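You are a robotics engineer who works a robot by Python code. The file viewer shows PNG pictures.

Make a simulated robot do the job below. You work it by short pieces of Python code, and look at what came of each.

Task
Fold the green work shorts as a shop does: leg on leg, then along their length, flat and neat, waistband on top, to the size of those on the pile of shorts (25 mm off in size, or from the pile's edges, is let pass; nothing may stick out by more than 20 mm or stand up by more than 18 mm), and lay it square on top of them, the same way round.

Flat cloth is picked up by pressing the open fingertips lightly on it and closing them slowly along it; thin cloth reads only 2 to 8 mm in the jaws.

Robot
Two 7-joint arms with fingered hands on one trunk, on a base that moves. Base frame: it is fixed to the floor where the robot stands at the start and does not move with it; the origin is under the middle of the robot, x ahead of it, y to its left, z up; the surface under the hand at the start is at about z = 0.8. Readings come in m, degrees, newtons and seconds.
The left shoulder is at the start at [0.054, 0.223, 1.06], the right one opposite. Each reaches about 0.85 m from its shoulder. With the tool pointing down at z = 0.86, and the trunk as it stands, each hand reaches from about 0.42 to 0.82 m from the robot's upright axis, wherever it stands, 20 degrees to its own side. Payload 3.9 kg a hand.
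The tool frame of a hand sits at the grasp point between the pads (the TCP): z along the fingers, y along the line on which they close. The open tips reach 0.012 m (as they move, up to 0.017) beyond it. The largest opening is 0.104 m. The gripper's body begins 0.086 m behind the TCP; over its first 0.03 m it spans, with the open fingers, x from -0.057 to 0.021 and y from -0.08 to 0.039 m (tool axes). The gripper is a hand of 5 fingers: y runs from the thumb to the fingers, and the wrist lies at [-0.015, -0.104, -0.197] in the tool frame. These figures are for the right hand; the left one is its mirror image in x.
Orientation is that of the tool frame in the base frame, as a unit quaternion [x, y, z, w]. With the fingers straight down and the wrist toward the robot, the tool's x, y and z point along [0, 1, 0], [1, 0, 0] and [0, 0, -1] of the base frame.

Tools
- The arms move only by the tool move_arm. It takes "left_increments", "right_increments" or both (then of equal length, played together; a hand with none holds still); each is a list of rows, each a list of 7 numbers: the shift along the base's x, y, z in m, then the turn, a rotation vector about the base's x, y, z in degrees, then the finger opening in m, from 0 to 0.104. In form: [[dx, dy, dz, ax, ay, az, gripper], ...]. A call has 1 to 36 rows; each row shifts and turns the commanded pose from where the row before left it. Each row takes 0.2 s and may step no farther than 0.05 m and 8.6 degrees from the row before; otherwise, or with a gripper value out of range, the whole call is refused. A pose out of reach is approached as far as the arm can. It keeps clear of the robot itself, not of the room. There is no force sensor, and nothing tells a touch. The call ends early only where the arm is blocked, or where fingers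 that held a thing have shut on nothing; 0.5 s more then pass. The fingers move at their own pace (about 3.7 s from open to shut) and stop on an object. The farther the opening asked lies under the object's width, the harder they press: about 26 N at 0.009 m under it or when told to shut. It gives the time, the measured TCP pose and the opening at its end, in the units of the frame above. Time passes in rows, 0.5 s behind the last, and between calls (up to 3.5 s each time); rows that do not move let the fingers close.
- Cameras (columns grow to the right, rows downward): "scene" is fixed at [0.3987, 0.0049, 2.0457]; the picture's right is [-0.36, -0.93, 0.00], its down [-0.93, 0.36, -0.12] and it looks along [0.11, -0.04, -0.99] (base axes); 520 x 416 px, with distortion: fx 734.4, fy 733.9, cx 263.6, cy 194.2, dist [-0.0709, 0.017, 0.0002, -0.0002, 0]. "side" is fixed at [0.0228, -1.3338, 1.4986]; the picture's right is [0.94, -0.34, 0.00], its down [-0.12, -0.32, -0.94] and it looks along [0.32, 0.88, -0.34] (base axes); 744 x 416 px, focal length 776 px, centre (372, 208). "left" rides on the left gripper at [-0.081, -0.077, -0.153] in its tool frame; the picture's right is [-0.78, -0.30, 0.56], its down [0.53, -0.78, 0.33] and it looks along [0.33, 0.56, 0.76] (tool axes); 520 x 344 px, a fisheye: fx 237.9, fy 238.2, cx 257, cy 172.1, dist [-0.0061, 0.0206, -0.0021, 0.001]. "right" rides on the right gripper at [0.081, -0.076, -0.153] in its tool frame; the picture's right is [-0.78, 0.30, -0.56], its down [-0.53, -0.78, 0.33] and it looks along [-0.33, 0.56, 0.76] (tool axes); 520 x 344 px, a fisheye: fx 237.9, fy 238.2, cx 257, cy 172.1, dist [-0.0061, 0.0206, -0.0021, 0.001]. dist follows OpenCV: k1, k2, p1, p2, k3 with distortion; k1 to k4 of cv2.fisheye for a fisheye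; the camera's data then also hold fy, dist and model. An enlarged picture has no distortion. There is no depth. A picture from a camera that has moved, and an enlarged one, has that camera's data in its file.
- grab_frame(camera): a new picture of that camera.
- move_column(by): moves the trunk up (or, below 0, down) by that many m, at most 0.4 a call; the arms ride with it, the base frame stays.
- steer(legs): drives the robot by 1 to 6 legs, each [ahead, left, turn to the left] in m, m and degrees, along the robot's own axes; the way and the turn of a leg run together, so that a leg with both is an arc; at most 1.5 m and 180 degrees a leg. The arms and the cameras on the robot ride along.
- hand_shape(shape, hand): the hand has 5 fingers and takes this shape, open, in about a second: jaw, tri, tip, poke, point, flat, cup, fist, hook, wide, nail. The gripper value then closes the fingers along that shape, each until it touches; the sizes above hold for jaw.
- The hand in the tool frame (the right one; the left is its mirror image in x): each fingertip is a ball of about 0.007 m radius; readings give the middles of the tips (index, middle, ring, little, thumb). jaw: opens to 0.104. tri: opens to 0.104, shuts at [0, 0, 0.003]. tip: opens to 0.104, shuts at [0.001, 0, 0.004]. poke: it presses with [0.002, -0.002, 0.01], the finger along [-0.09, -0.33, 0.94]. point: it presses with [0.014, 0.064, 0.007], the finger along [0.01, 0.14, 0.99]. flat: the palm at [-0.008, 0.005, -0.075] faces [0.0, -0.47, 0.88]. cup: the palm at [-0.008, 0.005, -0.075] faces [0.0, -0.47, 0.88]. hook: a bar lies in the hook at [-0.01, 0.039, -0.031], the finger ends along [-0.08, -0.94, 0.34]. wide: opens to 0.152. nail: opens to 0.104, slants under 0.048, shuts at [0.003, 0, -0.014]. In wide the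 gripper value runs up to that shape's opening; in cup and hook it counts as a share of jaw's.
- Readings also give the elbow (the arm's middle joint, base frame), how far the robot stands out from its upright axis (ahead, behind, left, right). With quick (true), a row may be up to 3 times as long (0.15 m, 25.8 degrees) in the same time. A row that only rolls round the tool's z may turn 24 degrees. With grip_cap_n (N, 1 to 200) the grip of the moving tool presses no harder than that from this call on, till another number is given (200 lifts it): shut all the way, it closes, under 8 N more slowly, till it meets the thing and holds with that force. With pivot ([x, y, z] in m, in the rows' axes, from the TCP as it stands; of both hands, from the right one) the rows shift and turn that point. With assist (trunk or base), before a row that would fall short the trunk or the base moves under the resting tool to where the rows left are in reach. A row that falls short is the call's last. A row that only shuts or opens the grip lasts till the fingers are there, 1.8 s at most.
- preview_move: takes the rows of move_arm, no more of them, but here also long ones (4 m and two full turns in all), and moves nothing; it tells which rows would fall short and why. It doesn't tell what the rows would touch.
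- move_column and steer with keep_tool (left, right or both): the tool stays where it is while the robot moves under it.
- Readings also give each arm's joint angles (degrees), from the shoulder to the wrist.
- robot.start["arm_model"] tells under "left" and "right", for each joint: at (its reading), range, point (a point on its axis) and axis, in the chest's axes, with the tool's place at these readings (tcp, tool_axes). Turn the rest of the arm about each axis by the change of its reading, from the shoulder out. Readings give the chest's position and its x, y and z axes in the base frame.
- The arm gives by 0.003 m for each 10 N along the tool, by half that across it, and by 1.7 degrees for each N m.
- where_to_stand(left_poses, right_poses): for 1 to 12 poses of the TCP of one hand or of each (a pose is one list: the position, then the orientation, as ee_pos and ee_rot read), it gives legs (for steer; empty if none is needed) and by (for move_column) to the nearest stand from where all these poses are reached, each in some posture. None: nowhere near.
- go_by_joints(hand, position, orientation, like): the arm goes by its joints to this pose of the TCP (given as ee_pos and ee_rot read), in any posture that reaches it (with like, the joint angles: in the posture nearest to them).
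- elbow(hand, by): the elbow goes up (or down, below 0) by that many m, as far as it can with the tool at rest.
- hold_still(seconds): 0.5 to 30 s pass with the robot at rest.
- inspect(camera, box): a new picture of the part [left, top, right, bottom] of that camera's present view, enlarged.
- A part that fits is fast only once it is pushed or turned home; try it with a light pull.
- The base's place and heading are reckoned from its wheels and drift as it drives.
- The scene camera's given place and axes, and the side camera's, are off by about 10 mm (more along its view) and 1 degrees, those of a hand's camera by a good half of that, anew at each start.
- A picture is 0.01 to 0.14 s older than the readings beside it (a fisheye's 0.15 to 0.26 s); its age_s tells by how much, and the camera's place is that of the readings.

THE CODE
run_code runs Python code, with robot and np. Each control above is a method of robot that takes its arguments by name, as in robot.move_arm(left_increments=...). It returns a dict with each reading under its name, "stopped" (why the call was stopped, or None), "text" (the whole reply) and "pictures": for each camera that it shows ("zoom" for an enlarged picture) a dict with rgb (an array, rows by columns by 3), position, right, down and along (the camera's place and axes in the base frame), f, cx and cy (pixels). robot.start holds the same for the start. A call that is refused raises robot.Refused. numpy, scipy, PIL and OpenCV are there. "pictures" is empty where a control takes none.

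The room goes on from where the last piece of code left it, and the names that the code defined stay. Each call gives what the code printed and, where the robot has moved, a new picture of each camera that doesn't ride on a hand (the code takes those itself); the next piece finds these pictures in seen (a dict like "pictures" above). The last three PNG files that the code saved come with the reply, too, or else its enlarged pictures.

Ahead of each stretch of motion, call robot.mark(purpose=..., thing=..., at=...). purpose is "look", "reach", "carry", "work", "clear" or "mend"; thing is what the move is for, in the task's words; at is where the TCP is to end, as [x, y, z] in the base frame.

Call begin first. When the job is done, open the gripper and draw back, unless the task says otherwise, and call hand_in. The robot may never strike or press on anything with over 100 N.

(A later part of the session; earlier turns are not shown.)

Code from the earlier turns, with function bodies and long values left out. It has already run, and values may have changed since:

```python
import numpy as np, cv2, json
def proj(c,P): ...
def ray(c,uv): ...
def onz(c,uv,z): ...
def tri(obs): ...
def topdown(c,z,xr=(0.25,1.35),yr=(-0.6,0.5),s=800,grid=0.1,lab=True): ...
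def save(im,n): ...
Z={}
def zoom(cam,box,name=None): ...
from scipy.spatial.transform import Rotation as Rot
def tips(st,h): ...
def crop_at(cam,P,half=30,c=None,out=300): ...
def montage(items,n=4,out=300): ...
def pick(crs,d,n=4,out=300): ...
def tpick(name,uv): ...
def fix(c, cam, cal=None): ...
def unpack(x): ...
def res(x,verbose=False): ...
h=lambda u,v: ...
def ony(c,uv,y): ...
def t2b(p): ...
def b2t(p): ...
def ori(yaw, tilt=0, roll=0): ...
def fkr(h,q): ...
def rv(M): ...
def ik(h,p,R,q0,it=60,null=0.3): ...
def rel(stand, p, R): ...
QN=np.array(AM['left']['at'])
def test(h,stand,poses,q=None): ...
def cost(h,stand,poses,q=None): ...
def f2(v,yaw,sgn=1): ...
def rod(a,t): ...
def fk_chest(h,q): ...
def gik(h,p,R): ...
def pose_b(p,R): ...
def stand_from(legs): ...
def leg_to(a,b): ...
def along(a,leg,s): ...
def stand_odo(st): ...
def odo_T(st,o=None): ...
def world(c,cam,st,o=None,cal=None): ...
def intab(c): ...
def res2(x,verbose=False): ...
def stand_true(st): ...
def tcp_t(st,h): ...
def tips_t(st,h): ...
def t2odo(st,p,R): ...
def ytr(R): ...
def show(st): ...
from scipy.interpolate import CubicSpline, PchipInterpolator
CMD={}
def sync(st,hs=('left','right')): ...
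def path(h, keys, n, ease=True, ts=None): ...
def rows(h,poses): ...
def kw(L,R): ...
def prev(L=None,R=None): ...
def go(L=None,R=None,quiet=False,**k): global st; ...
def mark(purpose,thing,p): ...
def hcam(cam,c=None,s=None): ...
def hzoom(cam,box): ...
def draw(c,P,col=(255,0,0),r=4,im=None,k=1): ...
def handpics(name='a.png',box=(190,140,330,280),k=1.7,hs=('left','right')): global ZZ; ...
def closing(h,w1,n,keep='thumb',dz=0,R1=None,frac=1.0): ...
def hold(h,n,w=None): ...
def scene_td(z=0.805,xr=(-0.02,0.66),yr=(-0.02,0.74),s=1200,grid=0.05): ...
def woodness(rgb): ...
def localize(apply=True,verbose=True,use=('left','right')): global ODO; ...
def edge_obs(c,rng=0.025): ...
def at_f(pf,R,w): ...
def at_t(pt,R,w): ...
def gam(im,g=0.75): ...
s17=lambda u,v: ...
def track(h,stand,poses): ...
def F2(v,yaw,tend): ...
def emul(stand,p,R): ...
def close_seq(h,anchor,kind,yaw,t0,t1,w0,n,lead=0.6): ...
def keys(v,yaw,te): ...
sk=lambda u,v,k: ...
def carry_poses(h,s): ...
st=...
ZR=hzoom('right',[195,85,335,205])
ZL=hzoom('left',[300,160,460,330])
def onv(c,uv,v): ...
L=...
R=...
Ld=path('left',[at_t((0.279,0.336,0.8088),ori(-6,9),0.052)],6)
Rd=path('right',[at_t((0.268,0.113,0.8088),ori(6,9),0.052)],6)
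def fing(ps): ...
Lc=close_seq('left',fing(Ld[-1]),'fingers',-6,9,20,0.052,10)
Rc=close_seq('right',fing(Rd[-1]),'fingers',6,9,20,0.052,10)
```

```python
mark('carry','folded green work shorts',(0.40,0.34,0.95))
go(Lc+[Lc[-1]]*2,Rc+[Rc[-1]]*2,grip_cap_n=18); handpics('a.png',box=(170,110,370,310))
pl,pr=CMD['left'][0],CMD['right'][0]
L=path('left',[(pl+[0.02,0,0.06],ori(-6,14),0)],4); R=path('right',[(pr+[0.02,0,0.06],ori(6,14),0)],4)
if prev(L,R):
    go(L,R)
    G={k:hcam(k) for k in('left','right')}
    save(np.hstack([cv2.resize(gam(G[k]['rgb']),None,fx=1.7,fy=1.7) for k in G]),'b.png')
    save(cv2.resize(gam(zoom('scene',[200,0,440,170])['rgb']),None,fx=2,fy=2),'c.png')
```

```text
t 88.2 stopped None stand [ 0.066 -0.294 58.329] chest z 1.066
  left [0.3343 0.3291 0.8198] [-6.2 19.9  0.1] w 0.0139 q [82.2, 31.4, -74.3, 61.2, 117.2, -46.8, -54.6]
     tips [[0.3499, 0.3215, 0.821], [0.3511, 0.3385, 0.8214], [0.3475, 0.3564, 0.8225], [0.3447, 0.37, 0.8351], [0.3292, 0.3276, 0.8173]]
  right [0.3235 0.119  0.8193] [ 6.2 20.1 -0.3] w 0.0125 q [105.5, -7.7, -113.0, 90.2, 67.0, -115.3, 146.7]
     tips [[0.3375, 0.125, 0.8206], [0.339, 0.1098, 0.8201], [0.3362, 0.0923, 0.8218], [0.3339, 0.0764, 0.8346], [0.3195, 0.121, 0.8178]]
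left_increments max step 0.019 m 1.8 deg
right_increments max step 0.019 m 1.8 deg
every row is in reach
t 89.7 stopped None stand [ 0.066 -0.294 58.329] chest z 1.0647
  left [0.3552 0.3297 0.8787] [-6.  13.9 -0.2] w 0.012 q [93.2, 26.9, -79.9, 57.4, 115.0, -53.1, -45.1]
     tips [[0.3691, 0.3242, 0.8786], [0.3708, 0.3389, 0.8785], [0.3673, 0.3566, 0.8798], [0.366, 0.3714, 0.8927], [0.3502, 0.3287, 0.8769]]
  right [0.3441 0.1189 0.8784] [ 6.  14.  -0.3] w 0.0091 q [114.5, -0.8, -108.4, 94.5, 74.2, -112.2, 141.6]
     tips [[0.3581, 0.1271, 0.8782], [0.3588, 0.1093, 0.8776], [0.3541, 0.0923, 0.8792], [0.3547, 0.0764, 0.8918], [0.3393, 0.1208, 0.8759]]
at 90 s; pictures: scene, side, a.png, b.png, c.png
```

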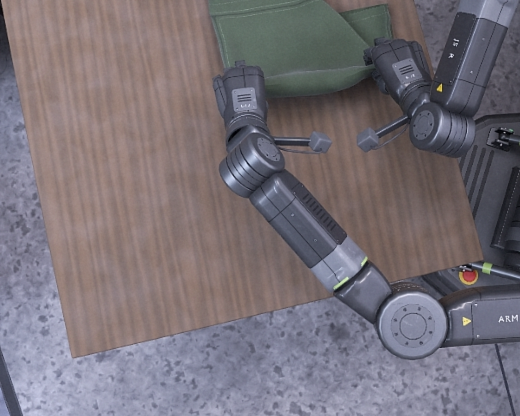

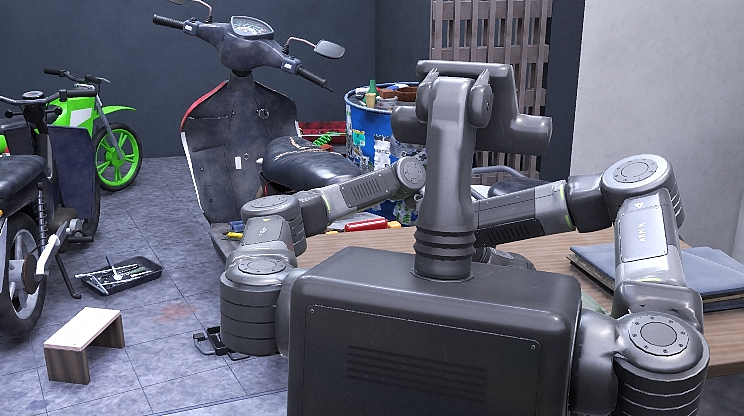

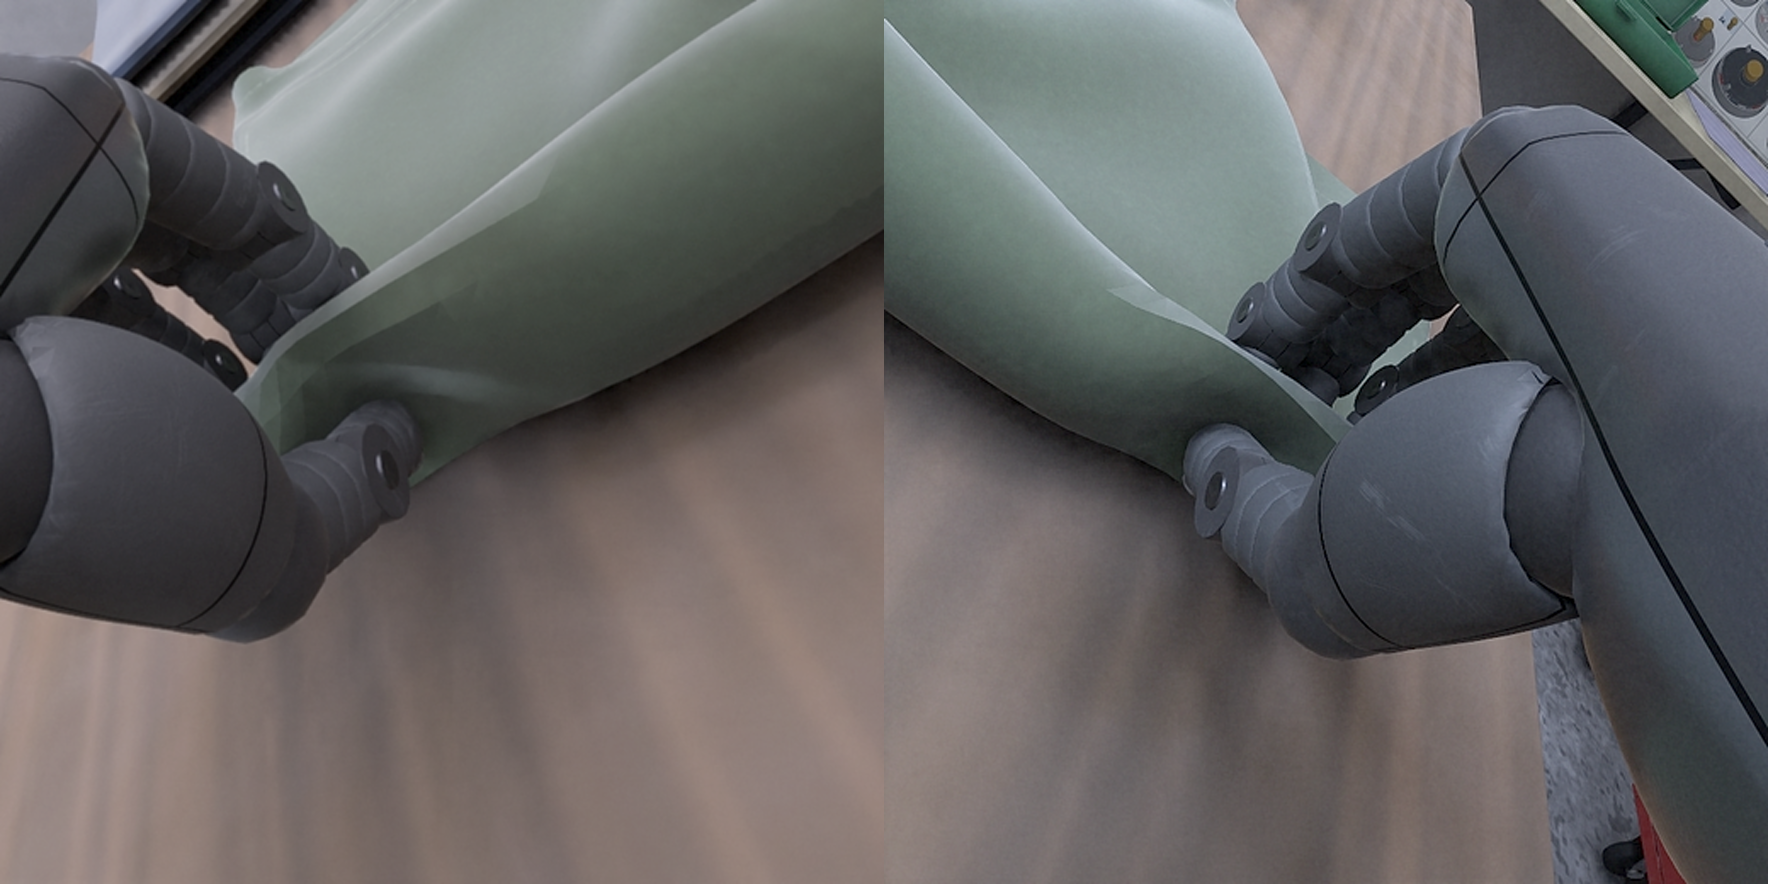

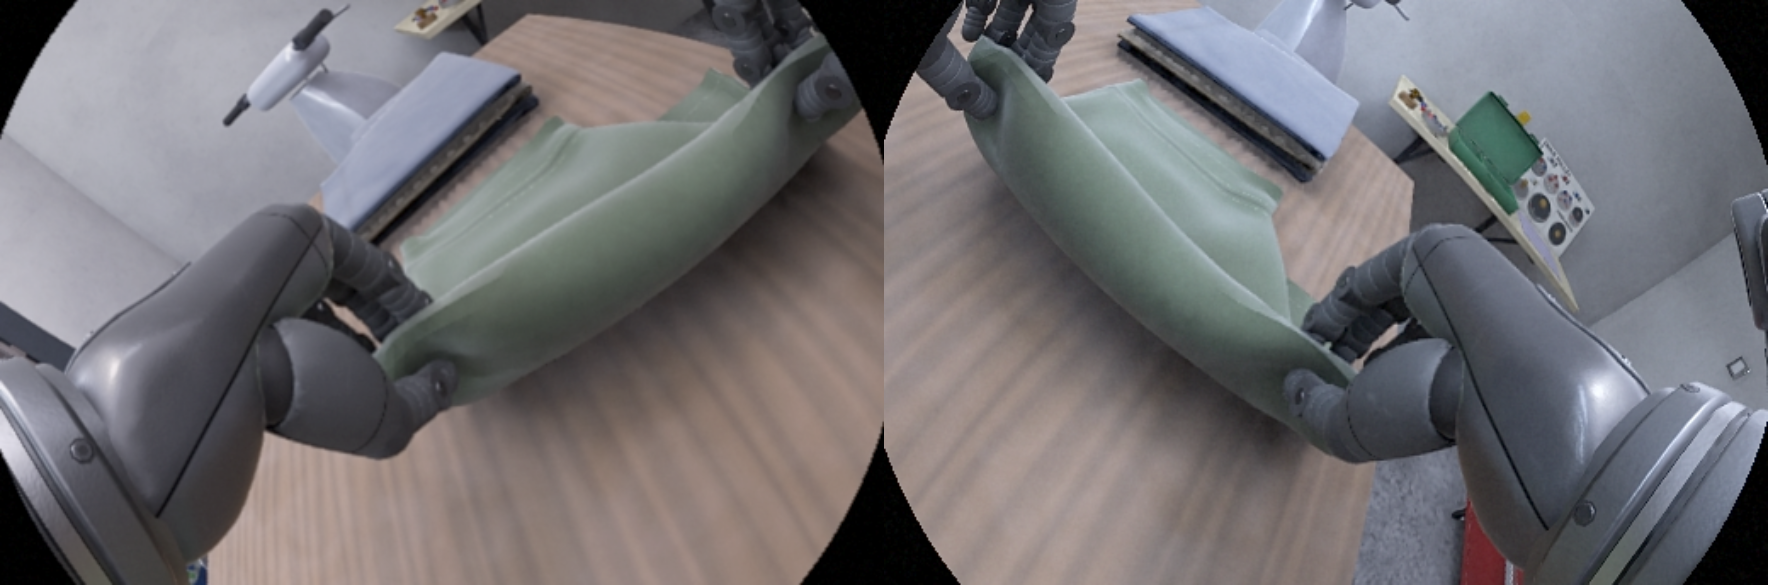

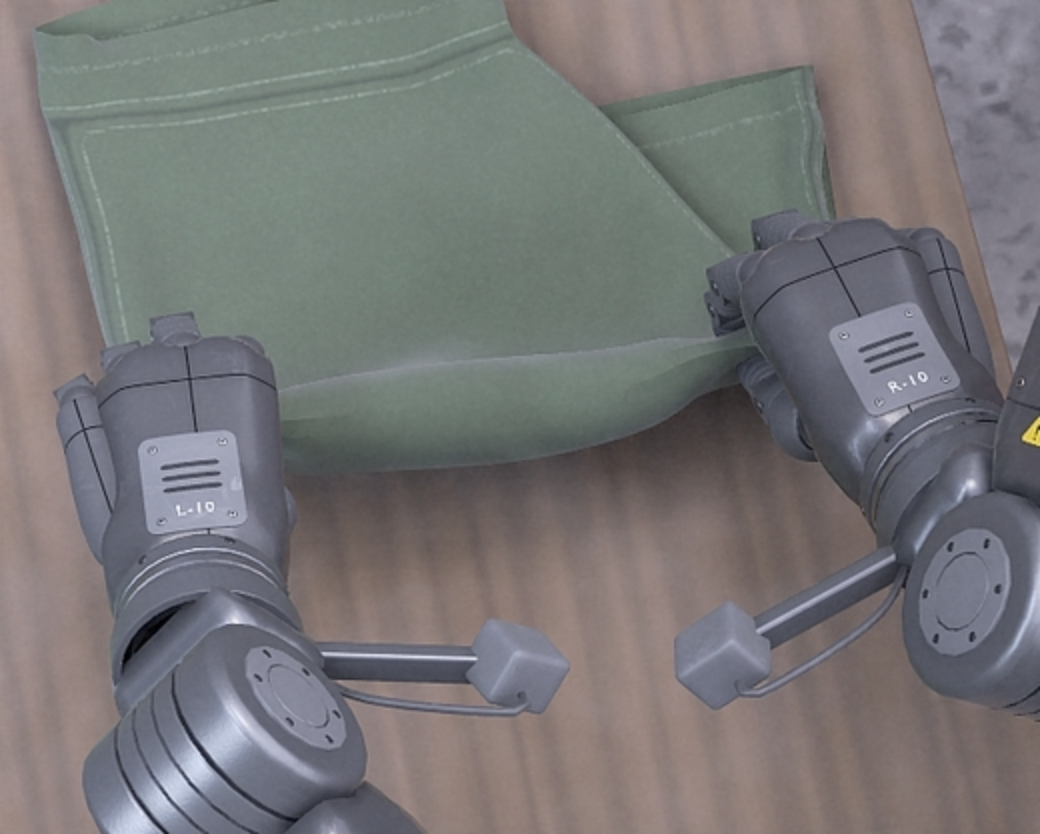

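```python
A=hzoom('left',[110,0,240,110]); B=hzoom('right',[215,0,335,70])
save(np.hstack([cv2.resize(gam(z['rgb']),None,fx=1.7,fy=1.7,interpolation=cv2.INTER_CUBIC) for z in (A,B)]),'a.png')
zr0=intab(fix(Z['r_pile'],'right'))
```

```text
at 90 s; pictures: a.png
```

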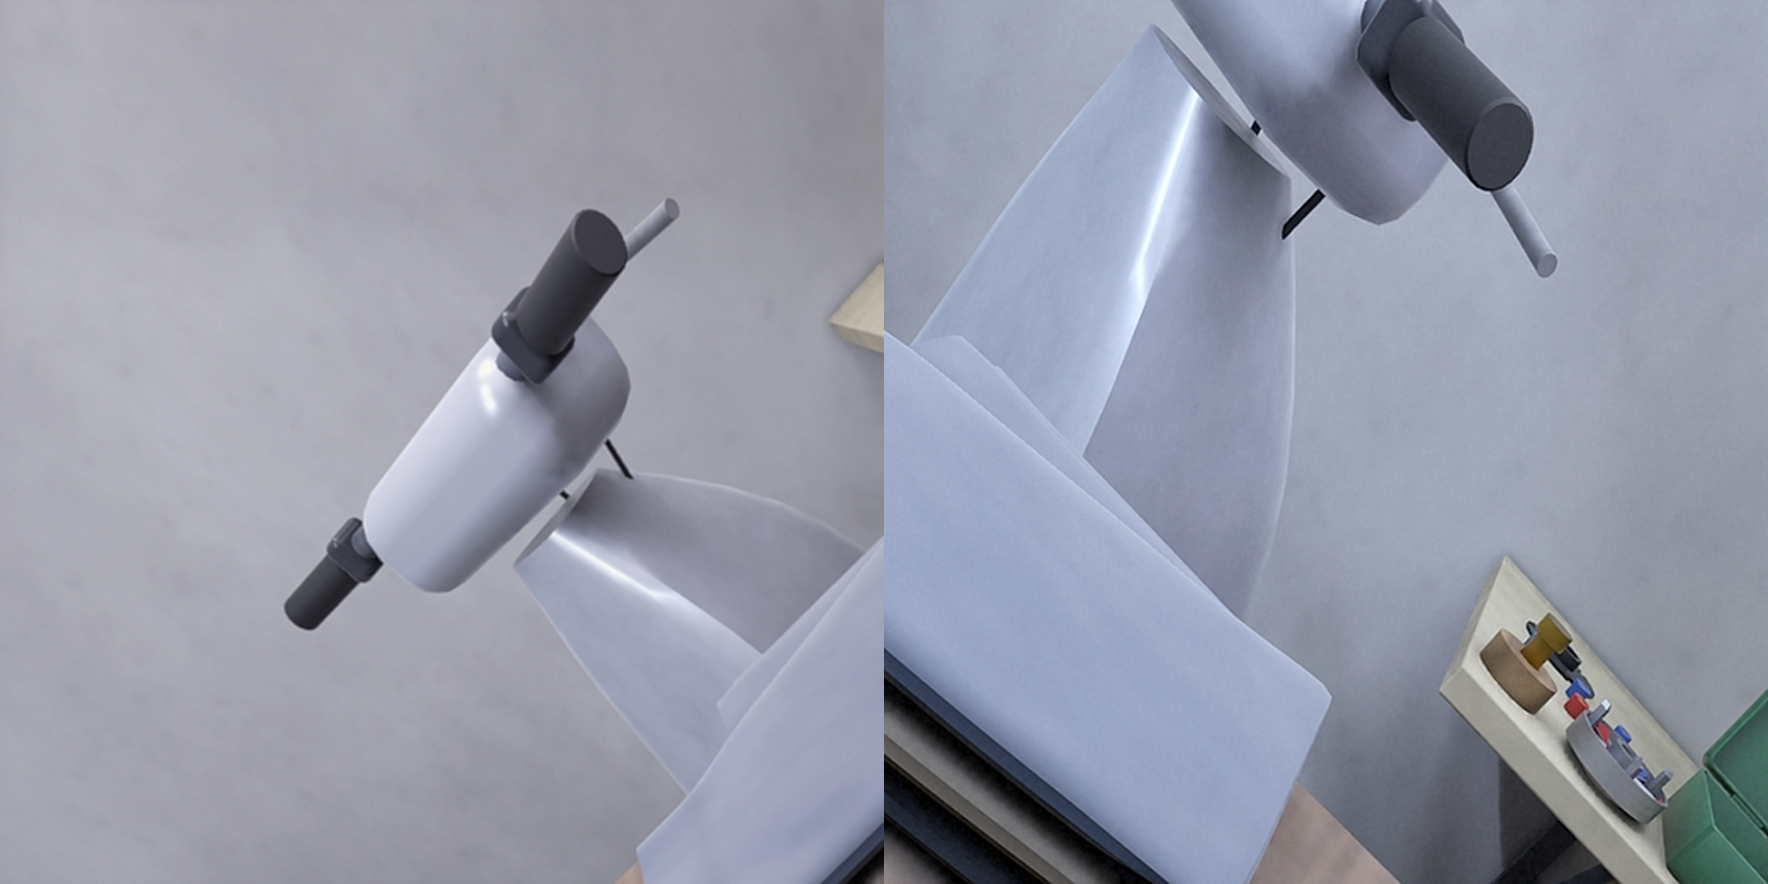

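```python
p,e=tri([(A,sk(598,242,1.7)),(B,sk(1500-884,145,1.7)),(zr0,sk(1003,85,2))]); print('grip end',p.round(3),e)
p,e=tri([(A,sk(671,209,1.7)),(B,sk(1547-884,264,1.7))]); print('lever end',p.round(3),e)
p,e=tri([(A,sk(831,322,1.7)),(B,sk(1441-884,692,1.7)),(zr0,sk(978,497,2))]); print('shelf',p.round(3),e)
p,e=tri([(A,sk(514,566,1.7)),(B,sk(1153-884,25,1.7))]); print('shield top',p.round(3),e)
SL=np.array([0.745,-0.315,92])
for p_,R_ in (((0.86,0.42,1.125),ori(98,20)),((0.86,0.47,1.05),ori(98,22)),((0.86,0.33,0.97),ori(98,25)),((0.86,0.195,0.88),ori(98,28))):
    q,ep,er,el=ik('right',*rel(SL,p_,R_),QN); Rs=Rot.from_euler('z',SL[2],degrees=True); P=fkr('right',q)[2]
    print(round(ep,4),q.round(0),'elbow',(Rs.apply(el)+[SL[0],SL[1],0]).round(2),'wrist',(Rs.apply(P[5])+[SL[0],SL[1],0]).round(2))
```

```text
grip end [1.058 0.262 1.011] [0.003262860706399163, 0.0017605682834168277, 0.0015497884335123199]
lever end [1.138 0.218 0.996] [0.001883871857684639, 0.0018838718576846545]
shelf [1.015 0.147 0.885] [0.05024824616586117, 0.03946632148900841, 0.024970783833868533]
shield top [1.367 0.49  0.919] [0.0012487337142194261, 0.001248733714219509]
0.0 [114.  24. -74.  63.  61. -68.  35.] elbow [1.07 0.05 1.14] wrist [0.9  0.26 1.27]
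0.0 [105.  21. -74.  56.  55. -57.  33.] elbow [1.06 0.06 1.1 ] wrist [0.9  0.3  1.19]
0.0 [ 97.  42. -79. 105.  37. -67.  64.] elbow [1.16 0.01 1.05] wrist [0.9  0.16 1.1 ]
0.0 [ 82.  51. -84. 135.  13. -80.  82.] elbow [ 1.2  -0.03  1.  ] wrist [0.9  0.01 1.01]
at 90 s; pictures: none, as the robot has not moved
```

```python
print('shelf',tri([(B,sk(1441-884,692,1.7)),(zr0,sk(978,497,2))]),tri([(A,sk(831,322,1.7)),(B,sk(1505-884,557,1.7))]))
pl,pr=CMD['left'][0],CMD['right'][0]; OFF=(pl-pr)/2; OFF[2]=0; M0=(pl+pr)/2; print(M0,OFF)
def pair(m,psi,tilt,w=0,spread=0.0):
    o=Rot.from_euler('z',psi,degrees=True).apply(OFF*(1+spread/np.linalg.norm(OFF)/2))
    return (np.array(m)+o,ori(psi-6,tilt),w),(np.array(m)-o,ori(psi+6,tilt),w)
def pair_path(K,n,ts=None):
    # K: list of (mid,psi,tilt), first = present
    X=np.array([[*k[0],k[1],k[2]] for k in K],float)
    if ts is None:
        d=np.linalg.norm(np.diff(X[:,:3],axis=0),axis=1)+0.002*np.abs(np.diff(X[:,3])); ts=np.concatenate([[0],np.cumsum(d)])/d.sum()
    s=np.arange(1,n+1)/n; s=np.clip(0.5*s+0.5*(0.5-0.5*np.cos(np.pi*s)),0,1); Y=PchipInterpolator(ts,X)(s)
    ps=[pair(y[:3],y[3],y[4]) for y in Y]; return [p[0] for p in ps],[p[1] for p in ps]
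L,R=pair_path([(M0,0,14),((0.40,0.228,0.97),0,12),((0.44,0.24,1.06),6,12),((0.452,0.285,1.11),32,16),((0.45,0.327,1.125),59,20)],22)
mark('carry','folded green work shorts',(0.748,0.195,0.88))
if prev(L,R):
    go(L,R)
    G={k:hcam(k) for k in('left','right')}
    save(np.hstack([cv2.resize(gam(G[k]['rgb']),None,fx=1.7,fy=1.7) for k in G]),'b.png')
```

```text
shelf (array([1.40783028, 0.09764829, 0.76924878]), [0.0003165374298980248, 0.00031653742989793223]) (array([1.94973334, 0.10004051, 0.79496636]), [0.0029204208652382304, 0.0029204208652381792])
[0.34927715 0.2245     0.87861741] [0.0055     0.10563759 0.        ]
left_increments max step 0.023 m 6.2 deg
right_increments max step 0.025 m 6.2 deg
left hand would fall short: row 9, 10, 11 (row 9: the arm is stretched; short by 0.009 m and 1.0 degrees; another posture of the arm reaches the last pose; with assist the robot looks for a place from which the rows are in reach)
at 90 s; pictures: scene, side
```

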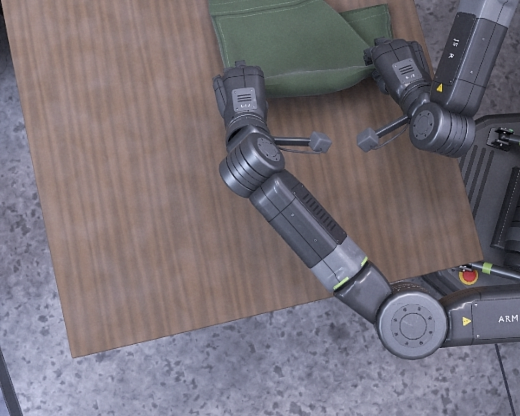

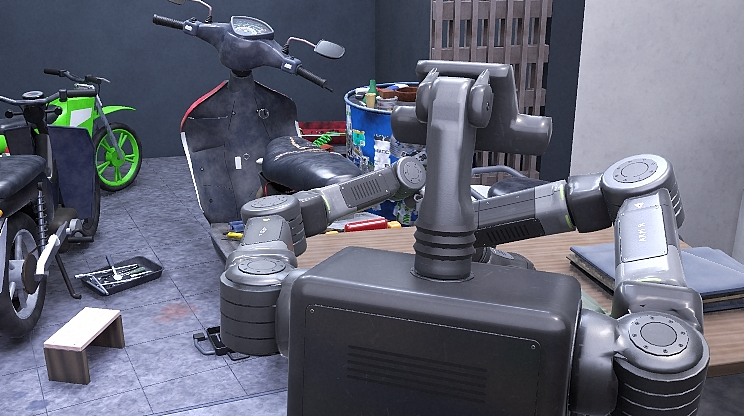

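```python
L,R=pair_path([(M0,0,14),((0.38,0.222,0.97),1,16),((0.40,0.225,1.06),8,18),((0.428,0.275,1.11),34,19),((0.45,0.327,1.125),59,20)],22)
if prev(L,R):
    go(L,R)
    G={k:hcam(k) for k in('left','right')}
    save(np.hstack([cv2.resize(gam(G[k]['rgb']),None,fx=1.7,fy=1.7) for k in G]),'b.png')
```

```text
left_increments max step 0.023 m 5.8 deg
right_increments max step 0.024 m 5.8 deg
every row is in reach
t 95.3 stopped None stand [ 0.066 -0.294 58.329] chest z 1.0646
  left [0.3631 0.3855 1.1251] [52.8 20.3  0. ] w 0.008 q [128.8, 19.9, -103.4, 62.0, 78.9, -55.3, 44.6]
     tips [[0.3763, 0.3949, 1.1254], [0.363, 0.4026, 1.1247], [0.3457, 0.4067, 1.1271], [0.3301, 0.4146, 1.1393], [0.3596, 0.3816, 1.1219]]
  right [0.5379 0.2677 1.125 ] [64.8 20.  -0.2] w 0.007 q [128.1, 21.8, -101.0, 64.6, 77.7, -56.5, 43.9]
     tips [[0.54, 0.2835, 1.1253], [0.5524, 0.2729, 1.1253], [0.5655, 0.2619, 1.1267], [0.5793, 0.2529, 1.1385], [0.5313, 0.2656, 1.1225]]
at 96 s; pictures: scene, side, b.png
```

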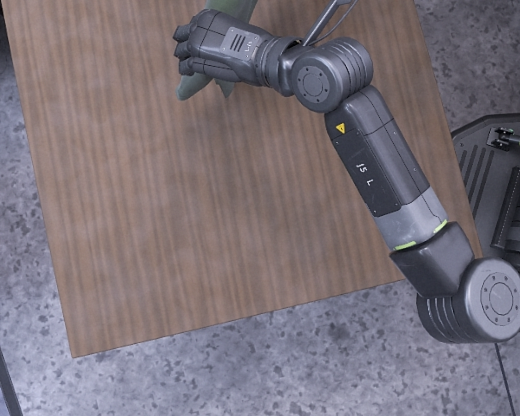

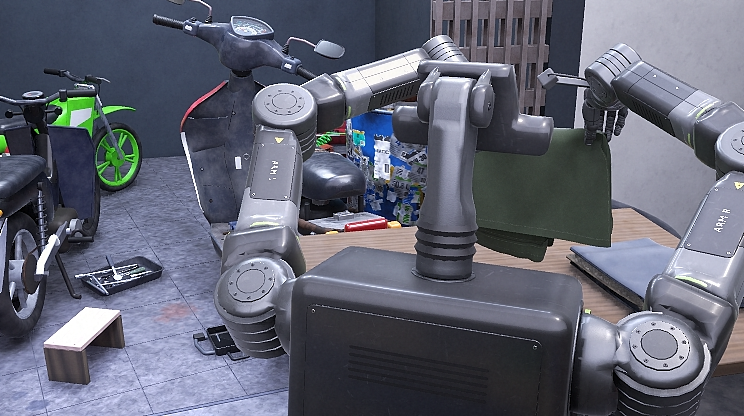

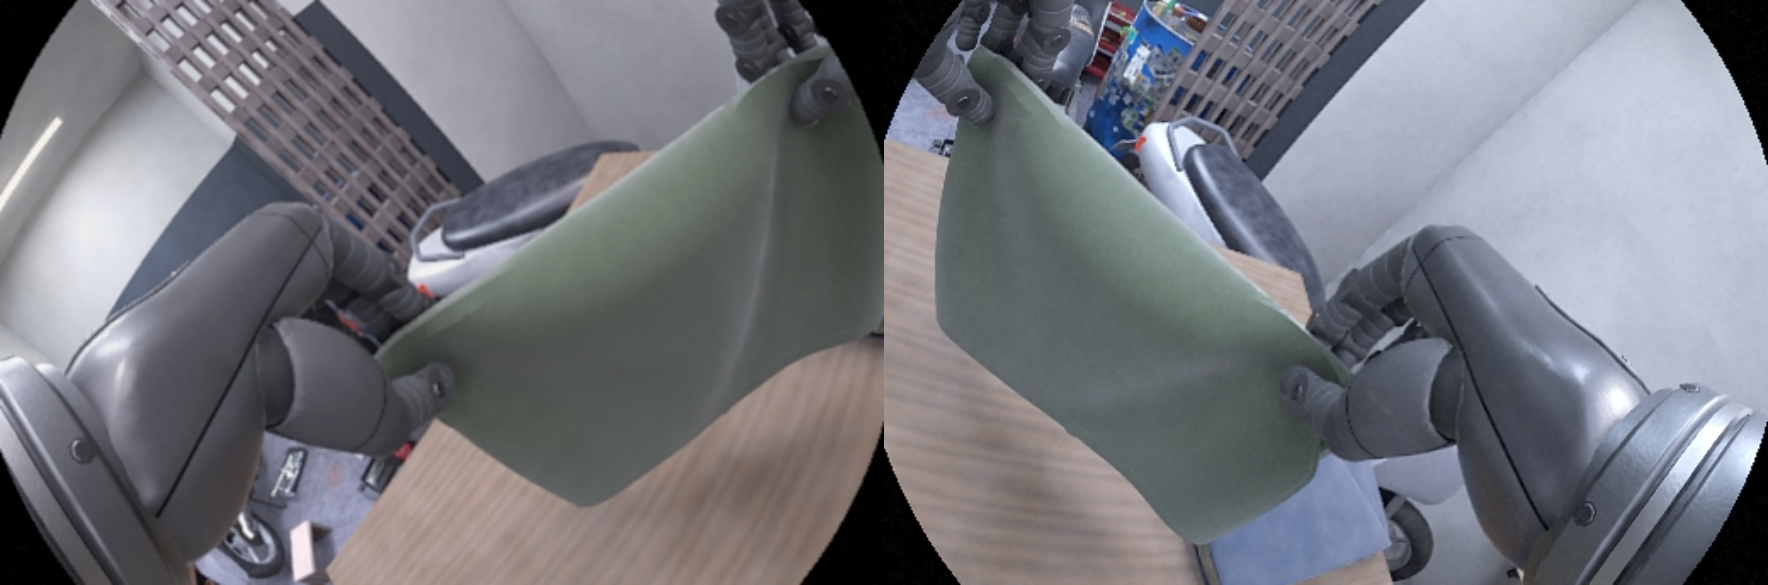

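```python
SD=intab(fix(zoom('side',[460,105,640,275]),'side')); im=cv2.resize(gam(SD['rgb'],0.6),None,fx=2,fy=2,interpolation=cv2.INTER_CUBIC); save(im,'a.png')
a=tcp_t(st,'left')[0]; b=tcp_t(st,'right')[0]; ex=(b-a); ex[2]=0; ex/=np.linalg.norm(ex)
s=2200; W=int(0.36*s); H=int(0.36*s); U,V=np.meshgrid(np.arange(W),np.arange(H))
P=a+ex*((U/s-0.05)[...,None])+np.array([0,0,1.])*((0.05-V/s)[...,None])
uv=proj(SD,P).astype(np.float32); r=cv2.remap(gam(SD['rgb'],0.6),uv[...,0],uv[...,1],cv2.INTER_CUBIC)
for k in np.arange(-0.04,0.31,0.02):
    v=int((0.05+k)*s); cv2.line(r,(0,v),(25,v),(255,255,0),1); cv2.line(r,(W-25,v),(W,v),(255,255,0),1); cv2.putText(r,'%.2f'%k,(28,v+4),0,0.4,(255,255,0),1); cv2.line(r,(v,0),(v,20),(255,255,0),1); cv2.putText(r,'%.2f'%k,(v-14,32),0,0.35,(255,255,0),1)
save(r,'b.png')
```

```text
at 97 s; pictures: a.png, b.png
```

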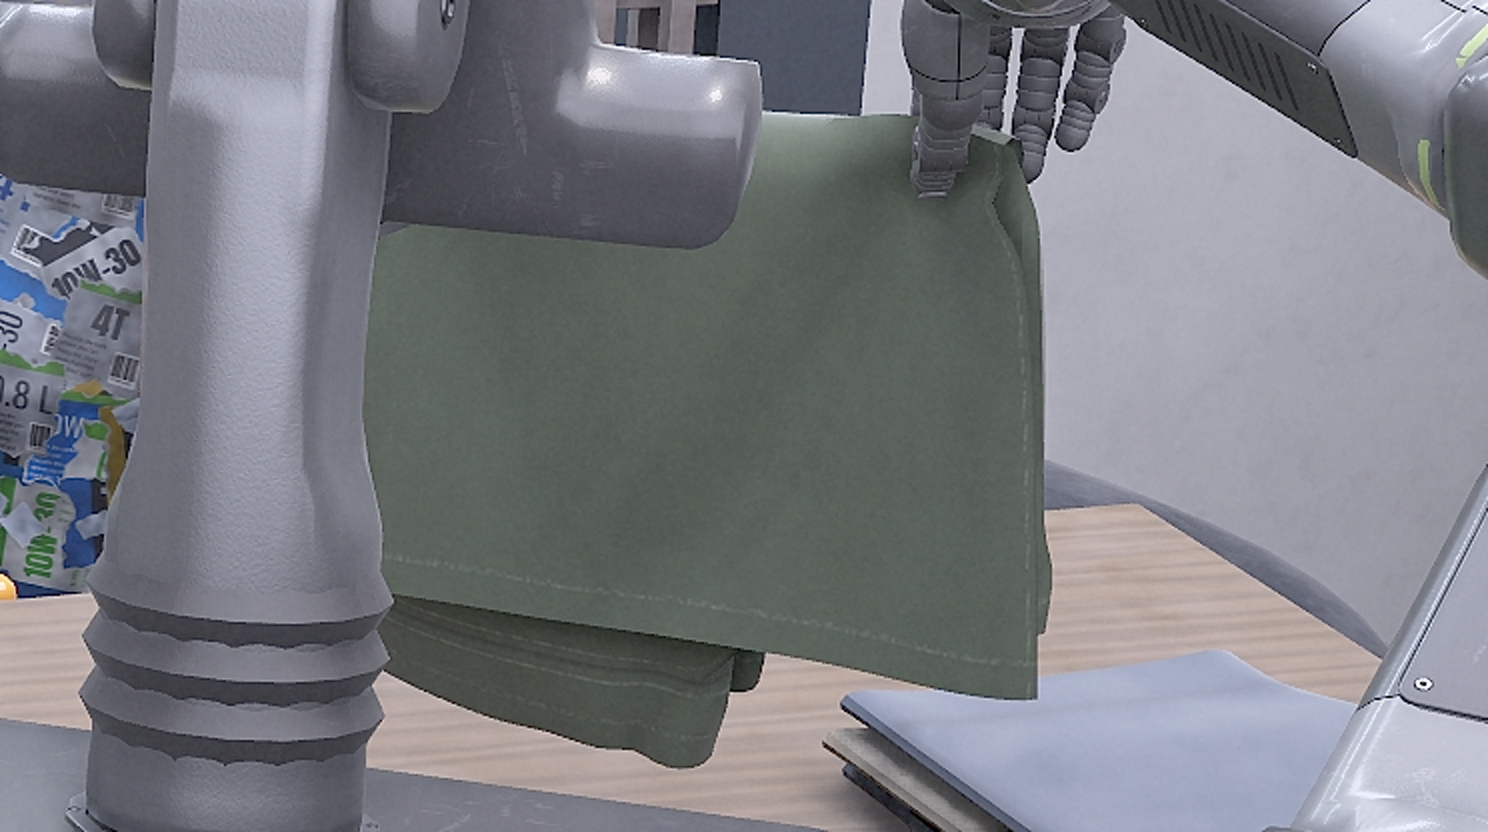

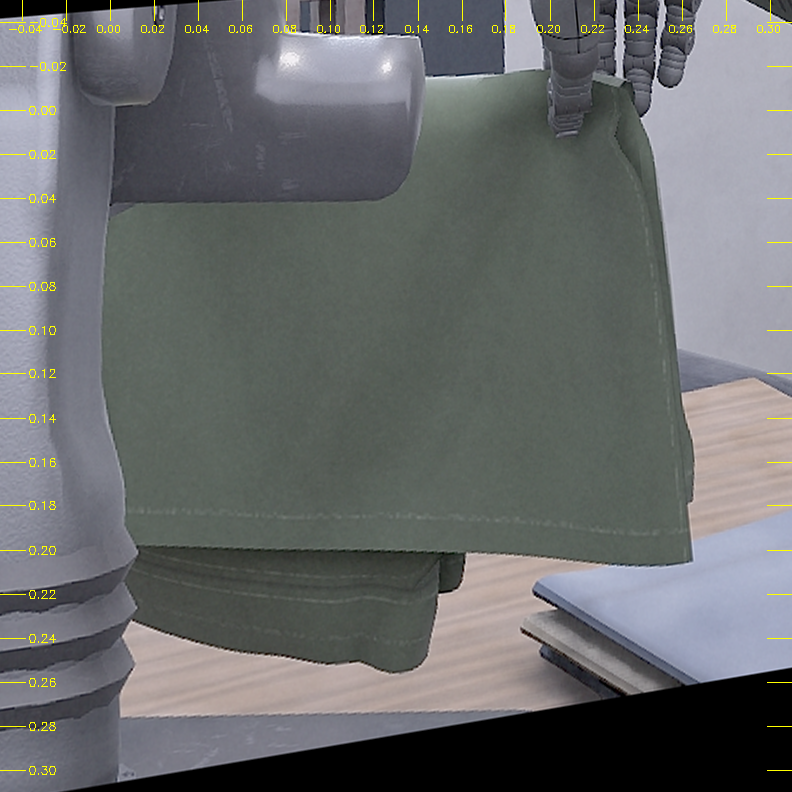

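```python
SL=np.array([0.752,-0.312,92.5]); s0=stand_true(st); lg=leg_to(s0,SL)
print(lg,[along(s0,lg,s).round(2).tolist() for s in np.linspace(0,1,5)])
st=robot.steer(legs=[lg]); show(st); localize(); show(st)
G={k:hcam(k) for k in('left','right')}
save(np.hstack([cv2.resize(gam(G[k]['rgb']),None,fx=1.7,fy=1.7) for k in G]),'a.png')
save(np.hstack([topdown(G[k],0.845,(0.55,0.96),(0.08,0.5),2000,0.02) for k in G]),'b.png')
```

```text
[0.15727347899184863, -0.6787056307889611, 34.17051048685978] [[0.07, -0.29, 58.33], [0.23, -0.34, 66.87], [0.41, -0.35, 75.41], [0.58, -0.35, 83.96], [0.75, -0.31, 92.5]]
t 100.9 stopped None stand [ 0.764 -0.328 91.629] chest z 1.0646
  left [0.6351 0.4004 1.1252] [86.3 20.3  0.1] w 0.0078 q [128.8, 20.0, -103.4, 62.3, 78.8, -55.4, 44.7]
     tips [[0.6432, 0.4142, 1.1256], [0.6256, 0.4146, 1.1248], [0.6089, 0.4085, 1.1272], [0.5916, 0.4065, 1.1395], [0.6331, 0.395, 1.122]]
  right [0.8461 0.3984 1.1252] [98.3 20.  -0.3] w 0.0046 q [128.1, 21.8, -101.0, 64.7, 77.7, -56.5, 43.9]
     tips [[0.8405, 0.4125, 1.1252], [0.8553, 0.409, 1.1242], [0.8727, 0.4059, 1.1262], [0.8877, 0.406, 1.1386], [0.8394, 0.3936, 1.123]]
   left edge 0 16 res mm -0.0 +- 1.0
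   left edge 1 10 res mm -0.7 +- 1.6
   right edge 2 2 res mm 3.4 +- 0.2
stand [ 0.7635 -0.3275 91.6295] -> [ 0.7552 -0.3249 91.7594]
t 100.9 stopped None stand [ 0.755 -0.325 91.759] chest z 1.0646
  left [0.6251 0.4028 1.1252] [86.4 20.3  0.1] w 0.0078 q [128.8, 20.0, -103.4, 62.3, 78.8, -55.4, 44.7]
     tips [[0.6332, 0.4165, 1.1256], [0.6156, 0.417, 1.1248], [0.5989, 0.4108, 1.1272], [0.5817, 0.4087, 1.1395], [0.6232, 0.3973, 1.122]]
  right [0.8361 0.4012 1.1252] [98.4 20.  -0.3] w 0.0046 q [128.1, 21.8, -101.0, 64.7, 77.7, -56.5, 43.9]
     tips [[0.8306, 0.4153, 1.1252], [0.8453, 0.4119, 1.1242], [0.8627, 0.4088, 1.1262], [0.8777, 0.4089, 1.1386], [0.8295, 0.3964, 1.123]]
at 102 s; pictures: scene, side, a.png, b.png
```

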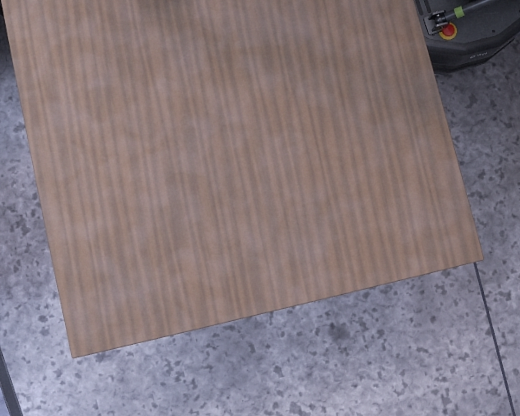

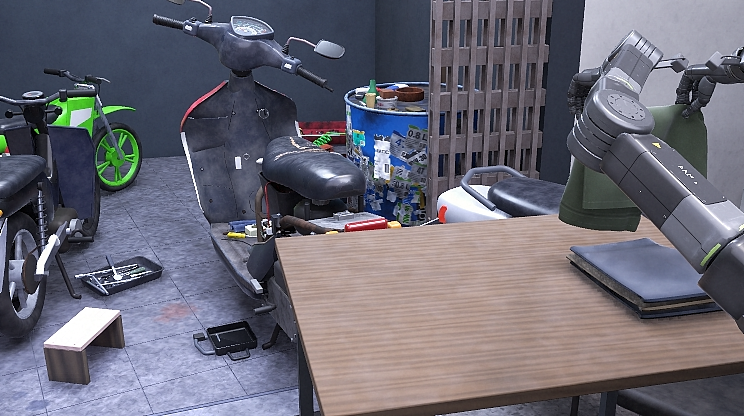

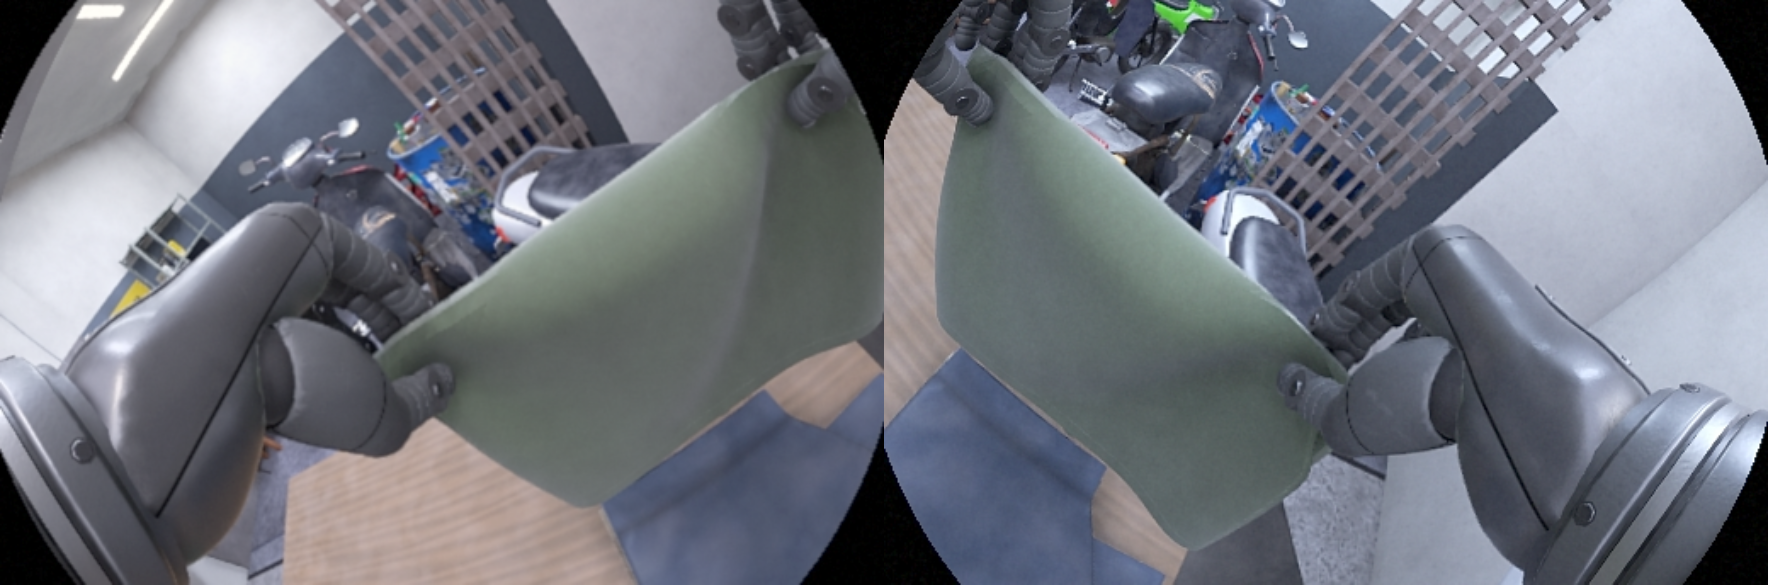

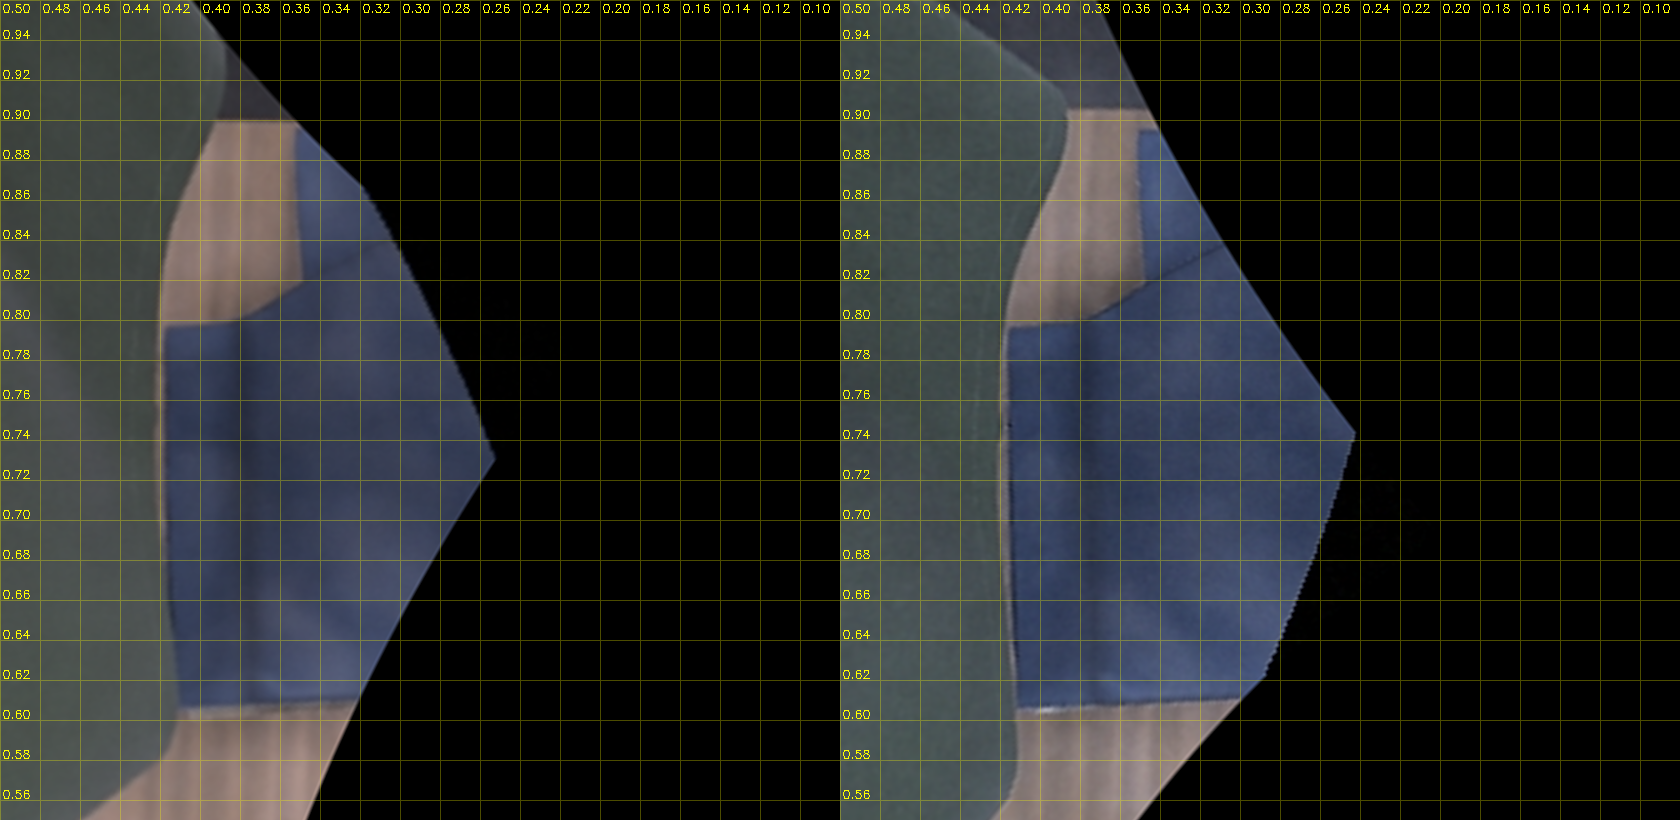

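```python
SD=intab(fix(zoom('side',[540,70,744,270]),'side')); save(cv2.resize(gam(SD['rgb'],0.6),None,fx=2,fy=2,interpolation=cv2.INTER_CUBIC),'a.png')
SD2=intab(fix(zoom('side',[650,75,744,145]),'side')); save(cv2.resize(gam(SD2['rgb'],0.6),None,fx=1.6,fy=1.6,interpolation=cv2.INTER_CUBIC),'b.png')
handpics('c.png',box=(170,150,350,330)); print(st['right_fingertips'],st['left_fingertips'])
```

```text
[[0.0035, 0.0139, 0.005], [-0.0106, 0.0083, 0.0042], [-0.0274, 0.0038, 0.0005], [-0.0423, 0.0061, -0.0118], [0.0073, -0.0043, 0.0007]] [[-0.0072, 0.0135, 0.0046], [0.0104, 0.0126, 0.0051], [0.0267, 0.0067, 0.0004], [0.0438, 0.008, -0.0122], [0.0016, -0.0063, 0.0011]]
at 103 s; pictures: a.png, b.png, c.png
```

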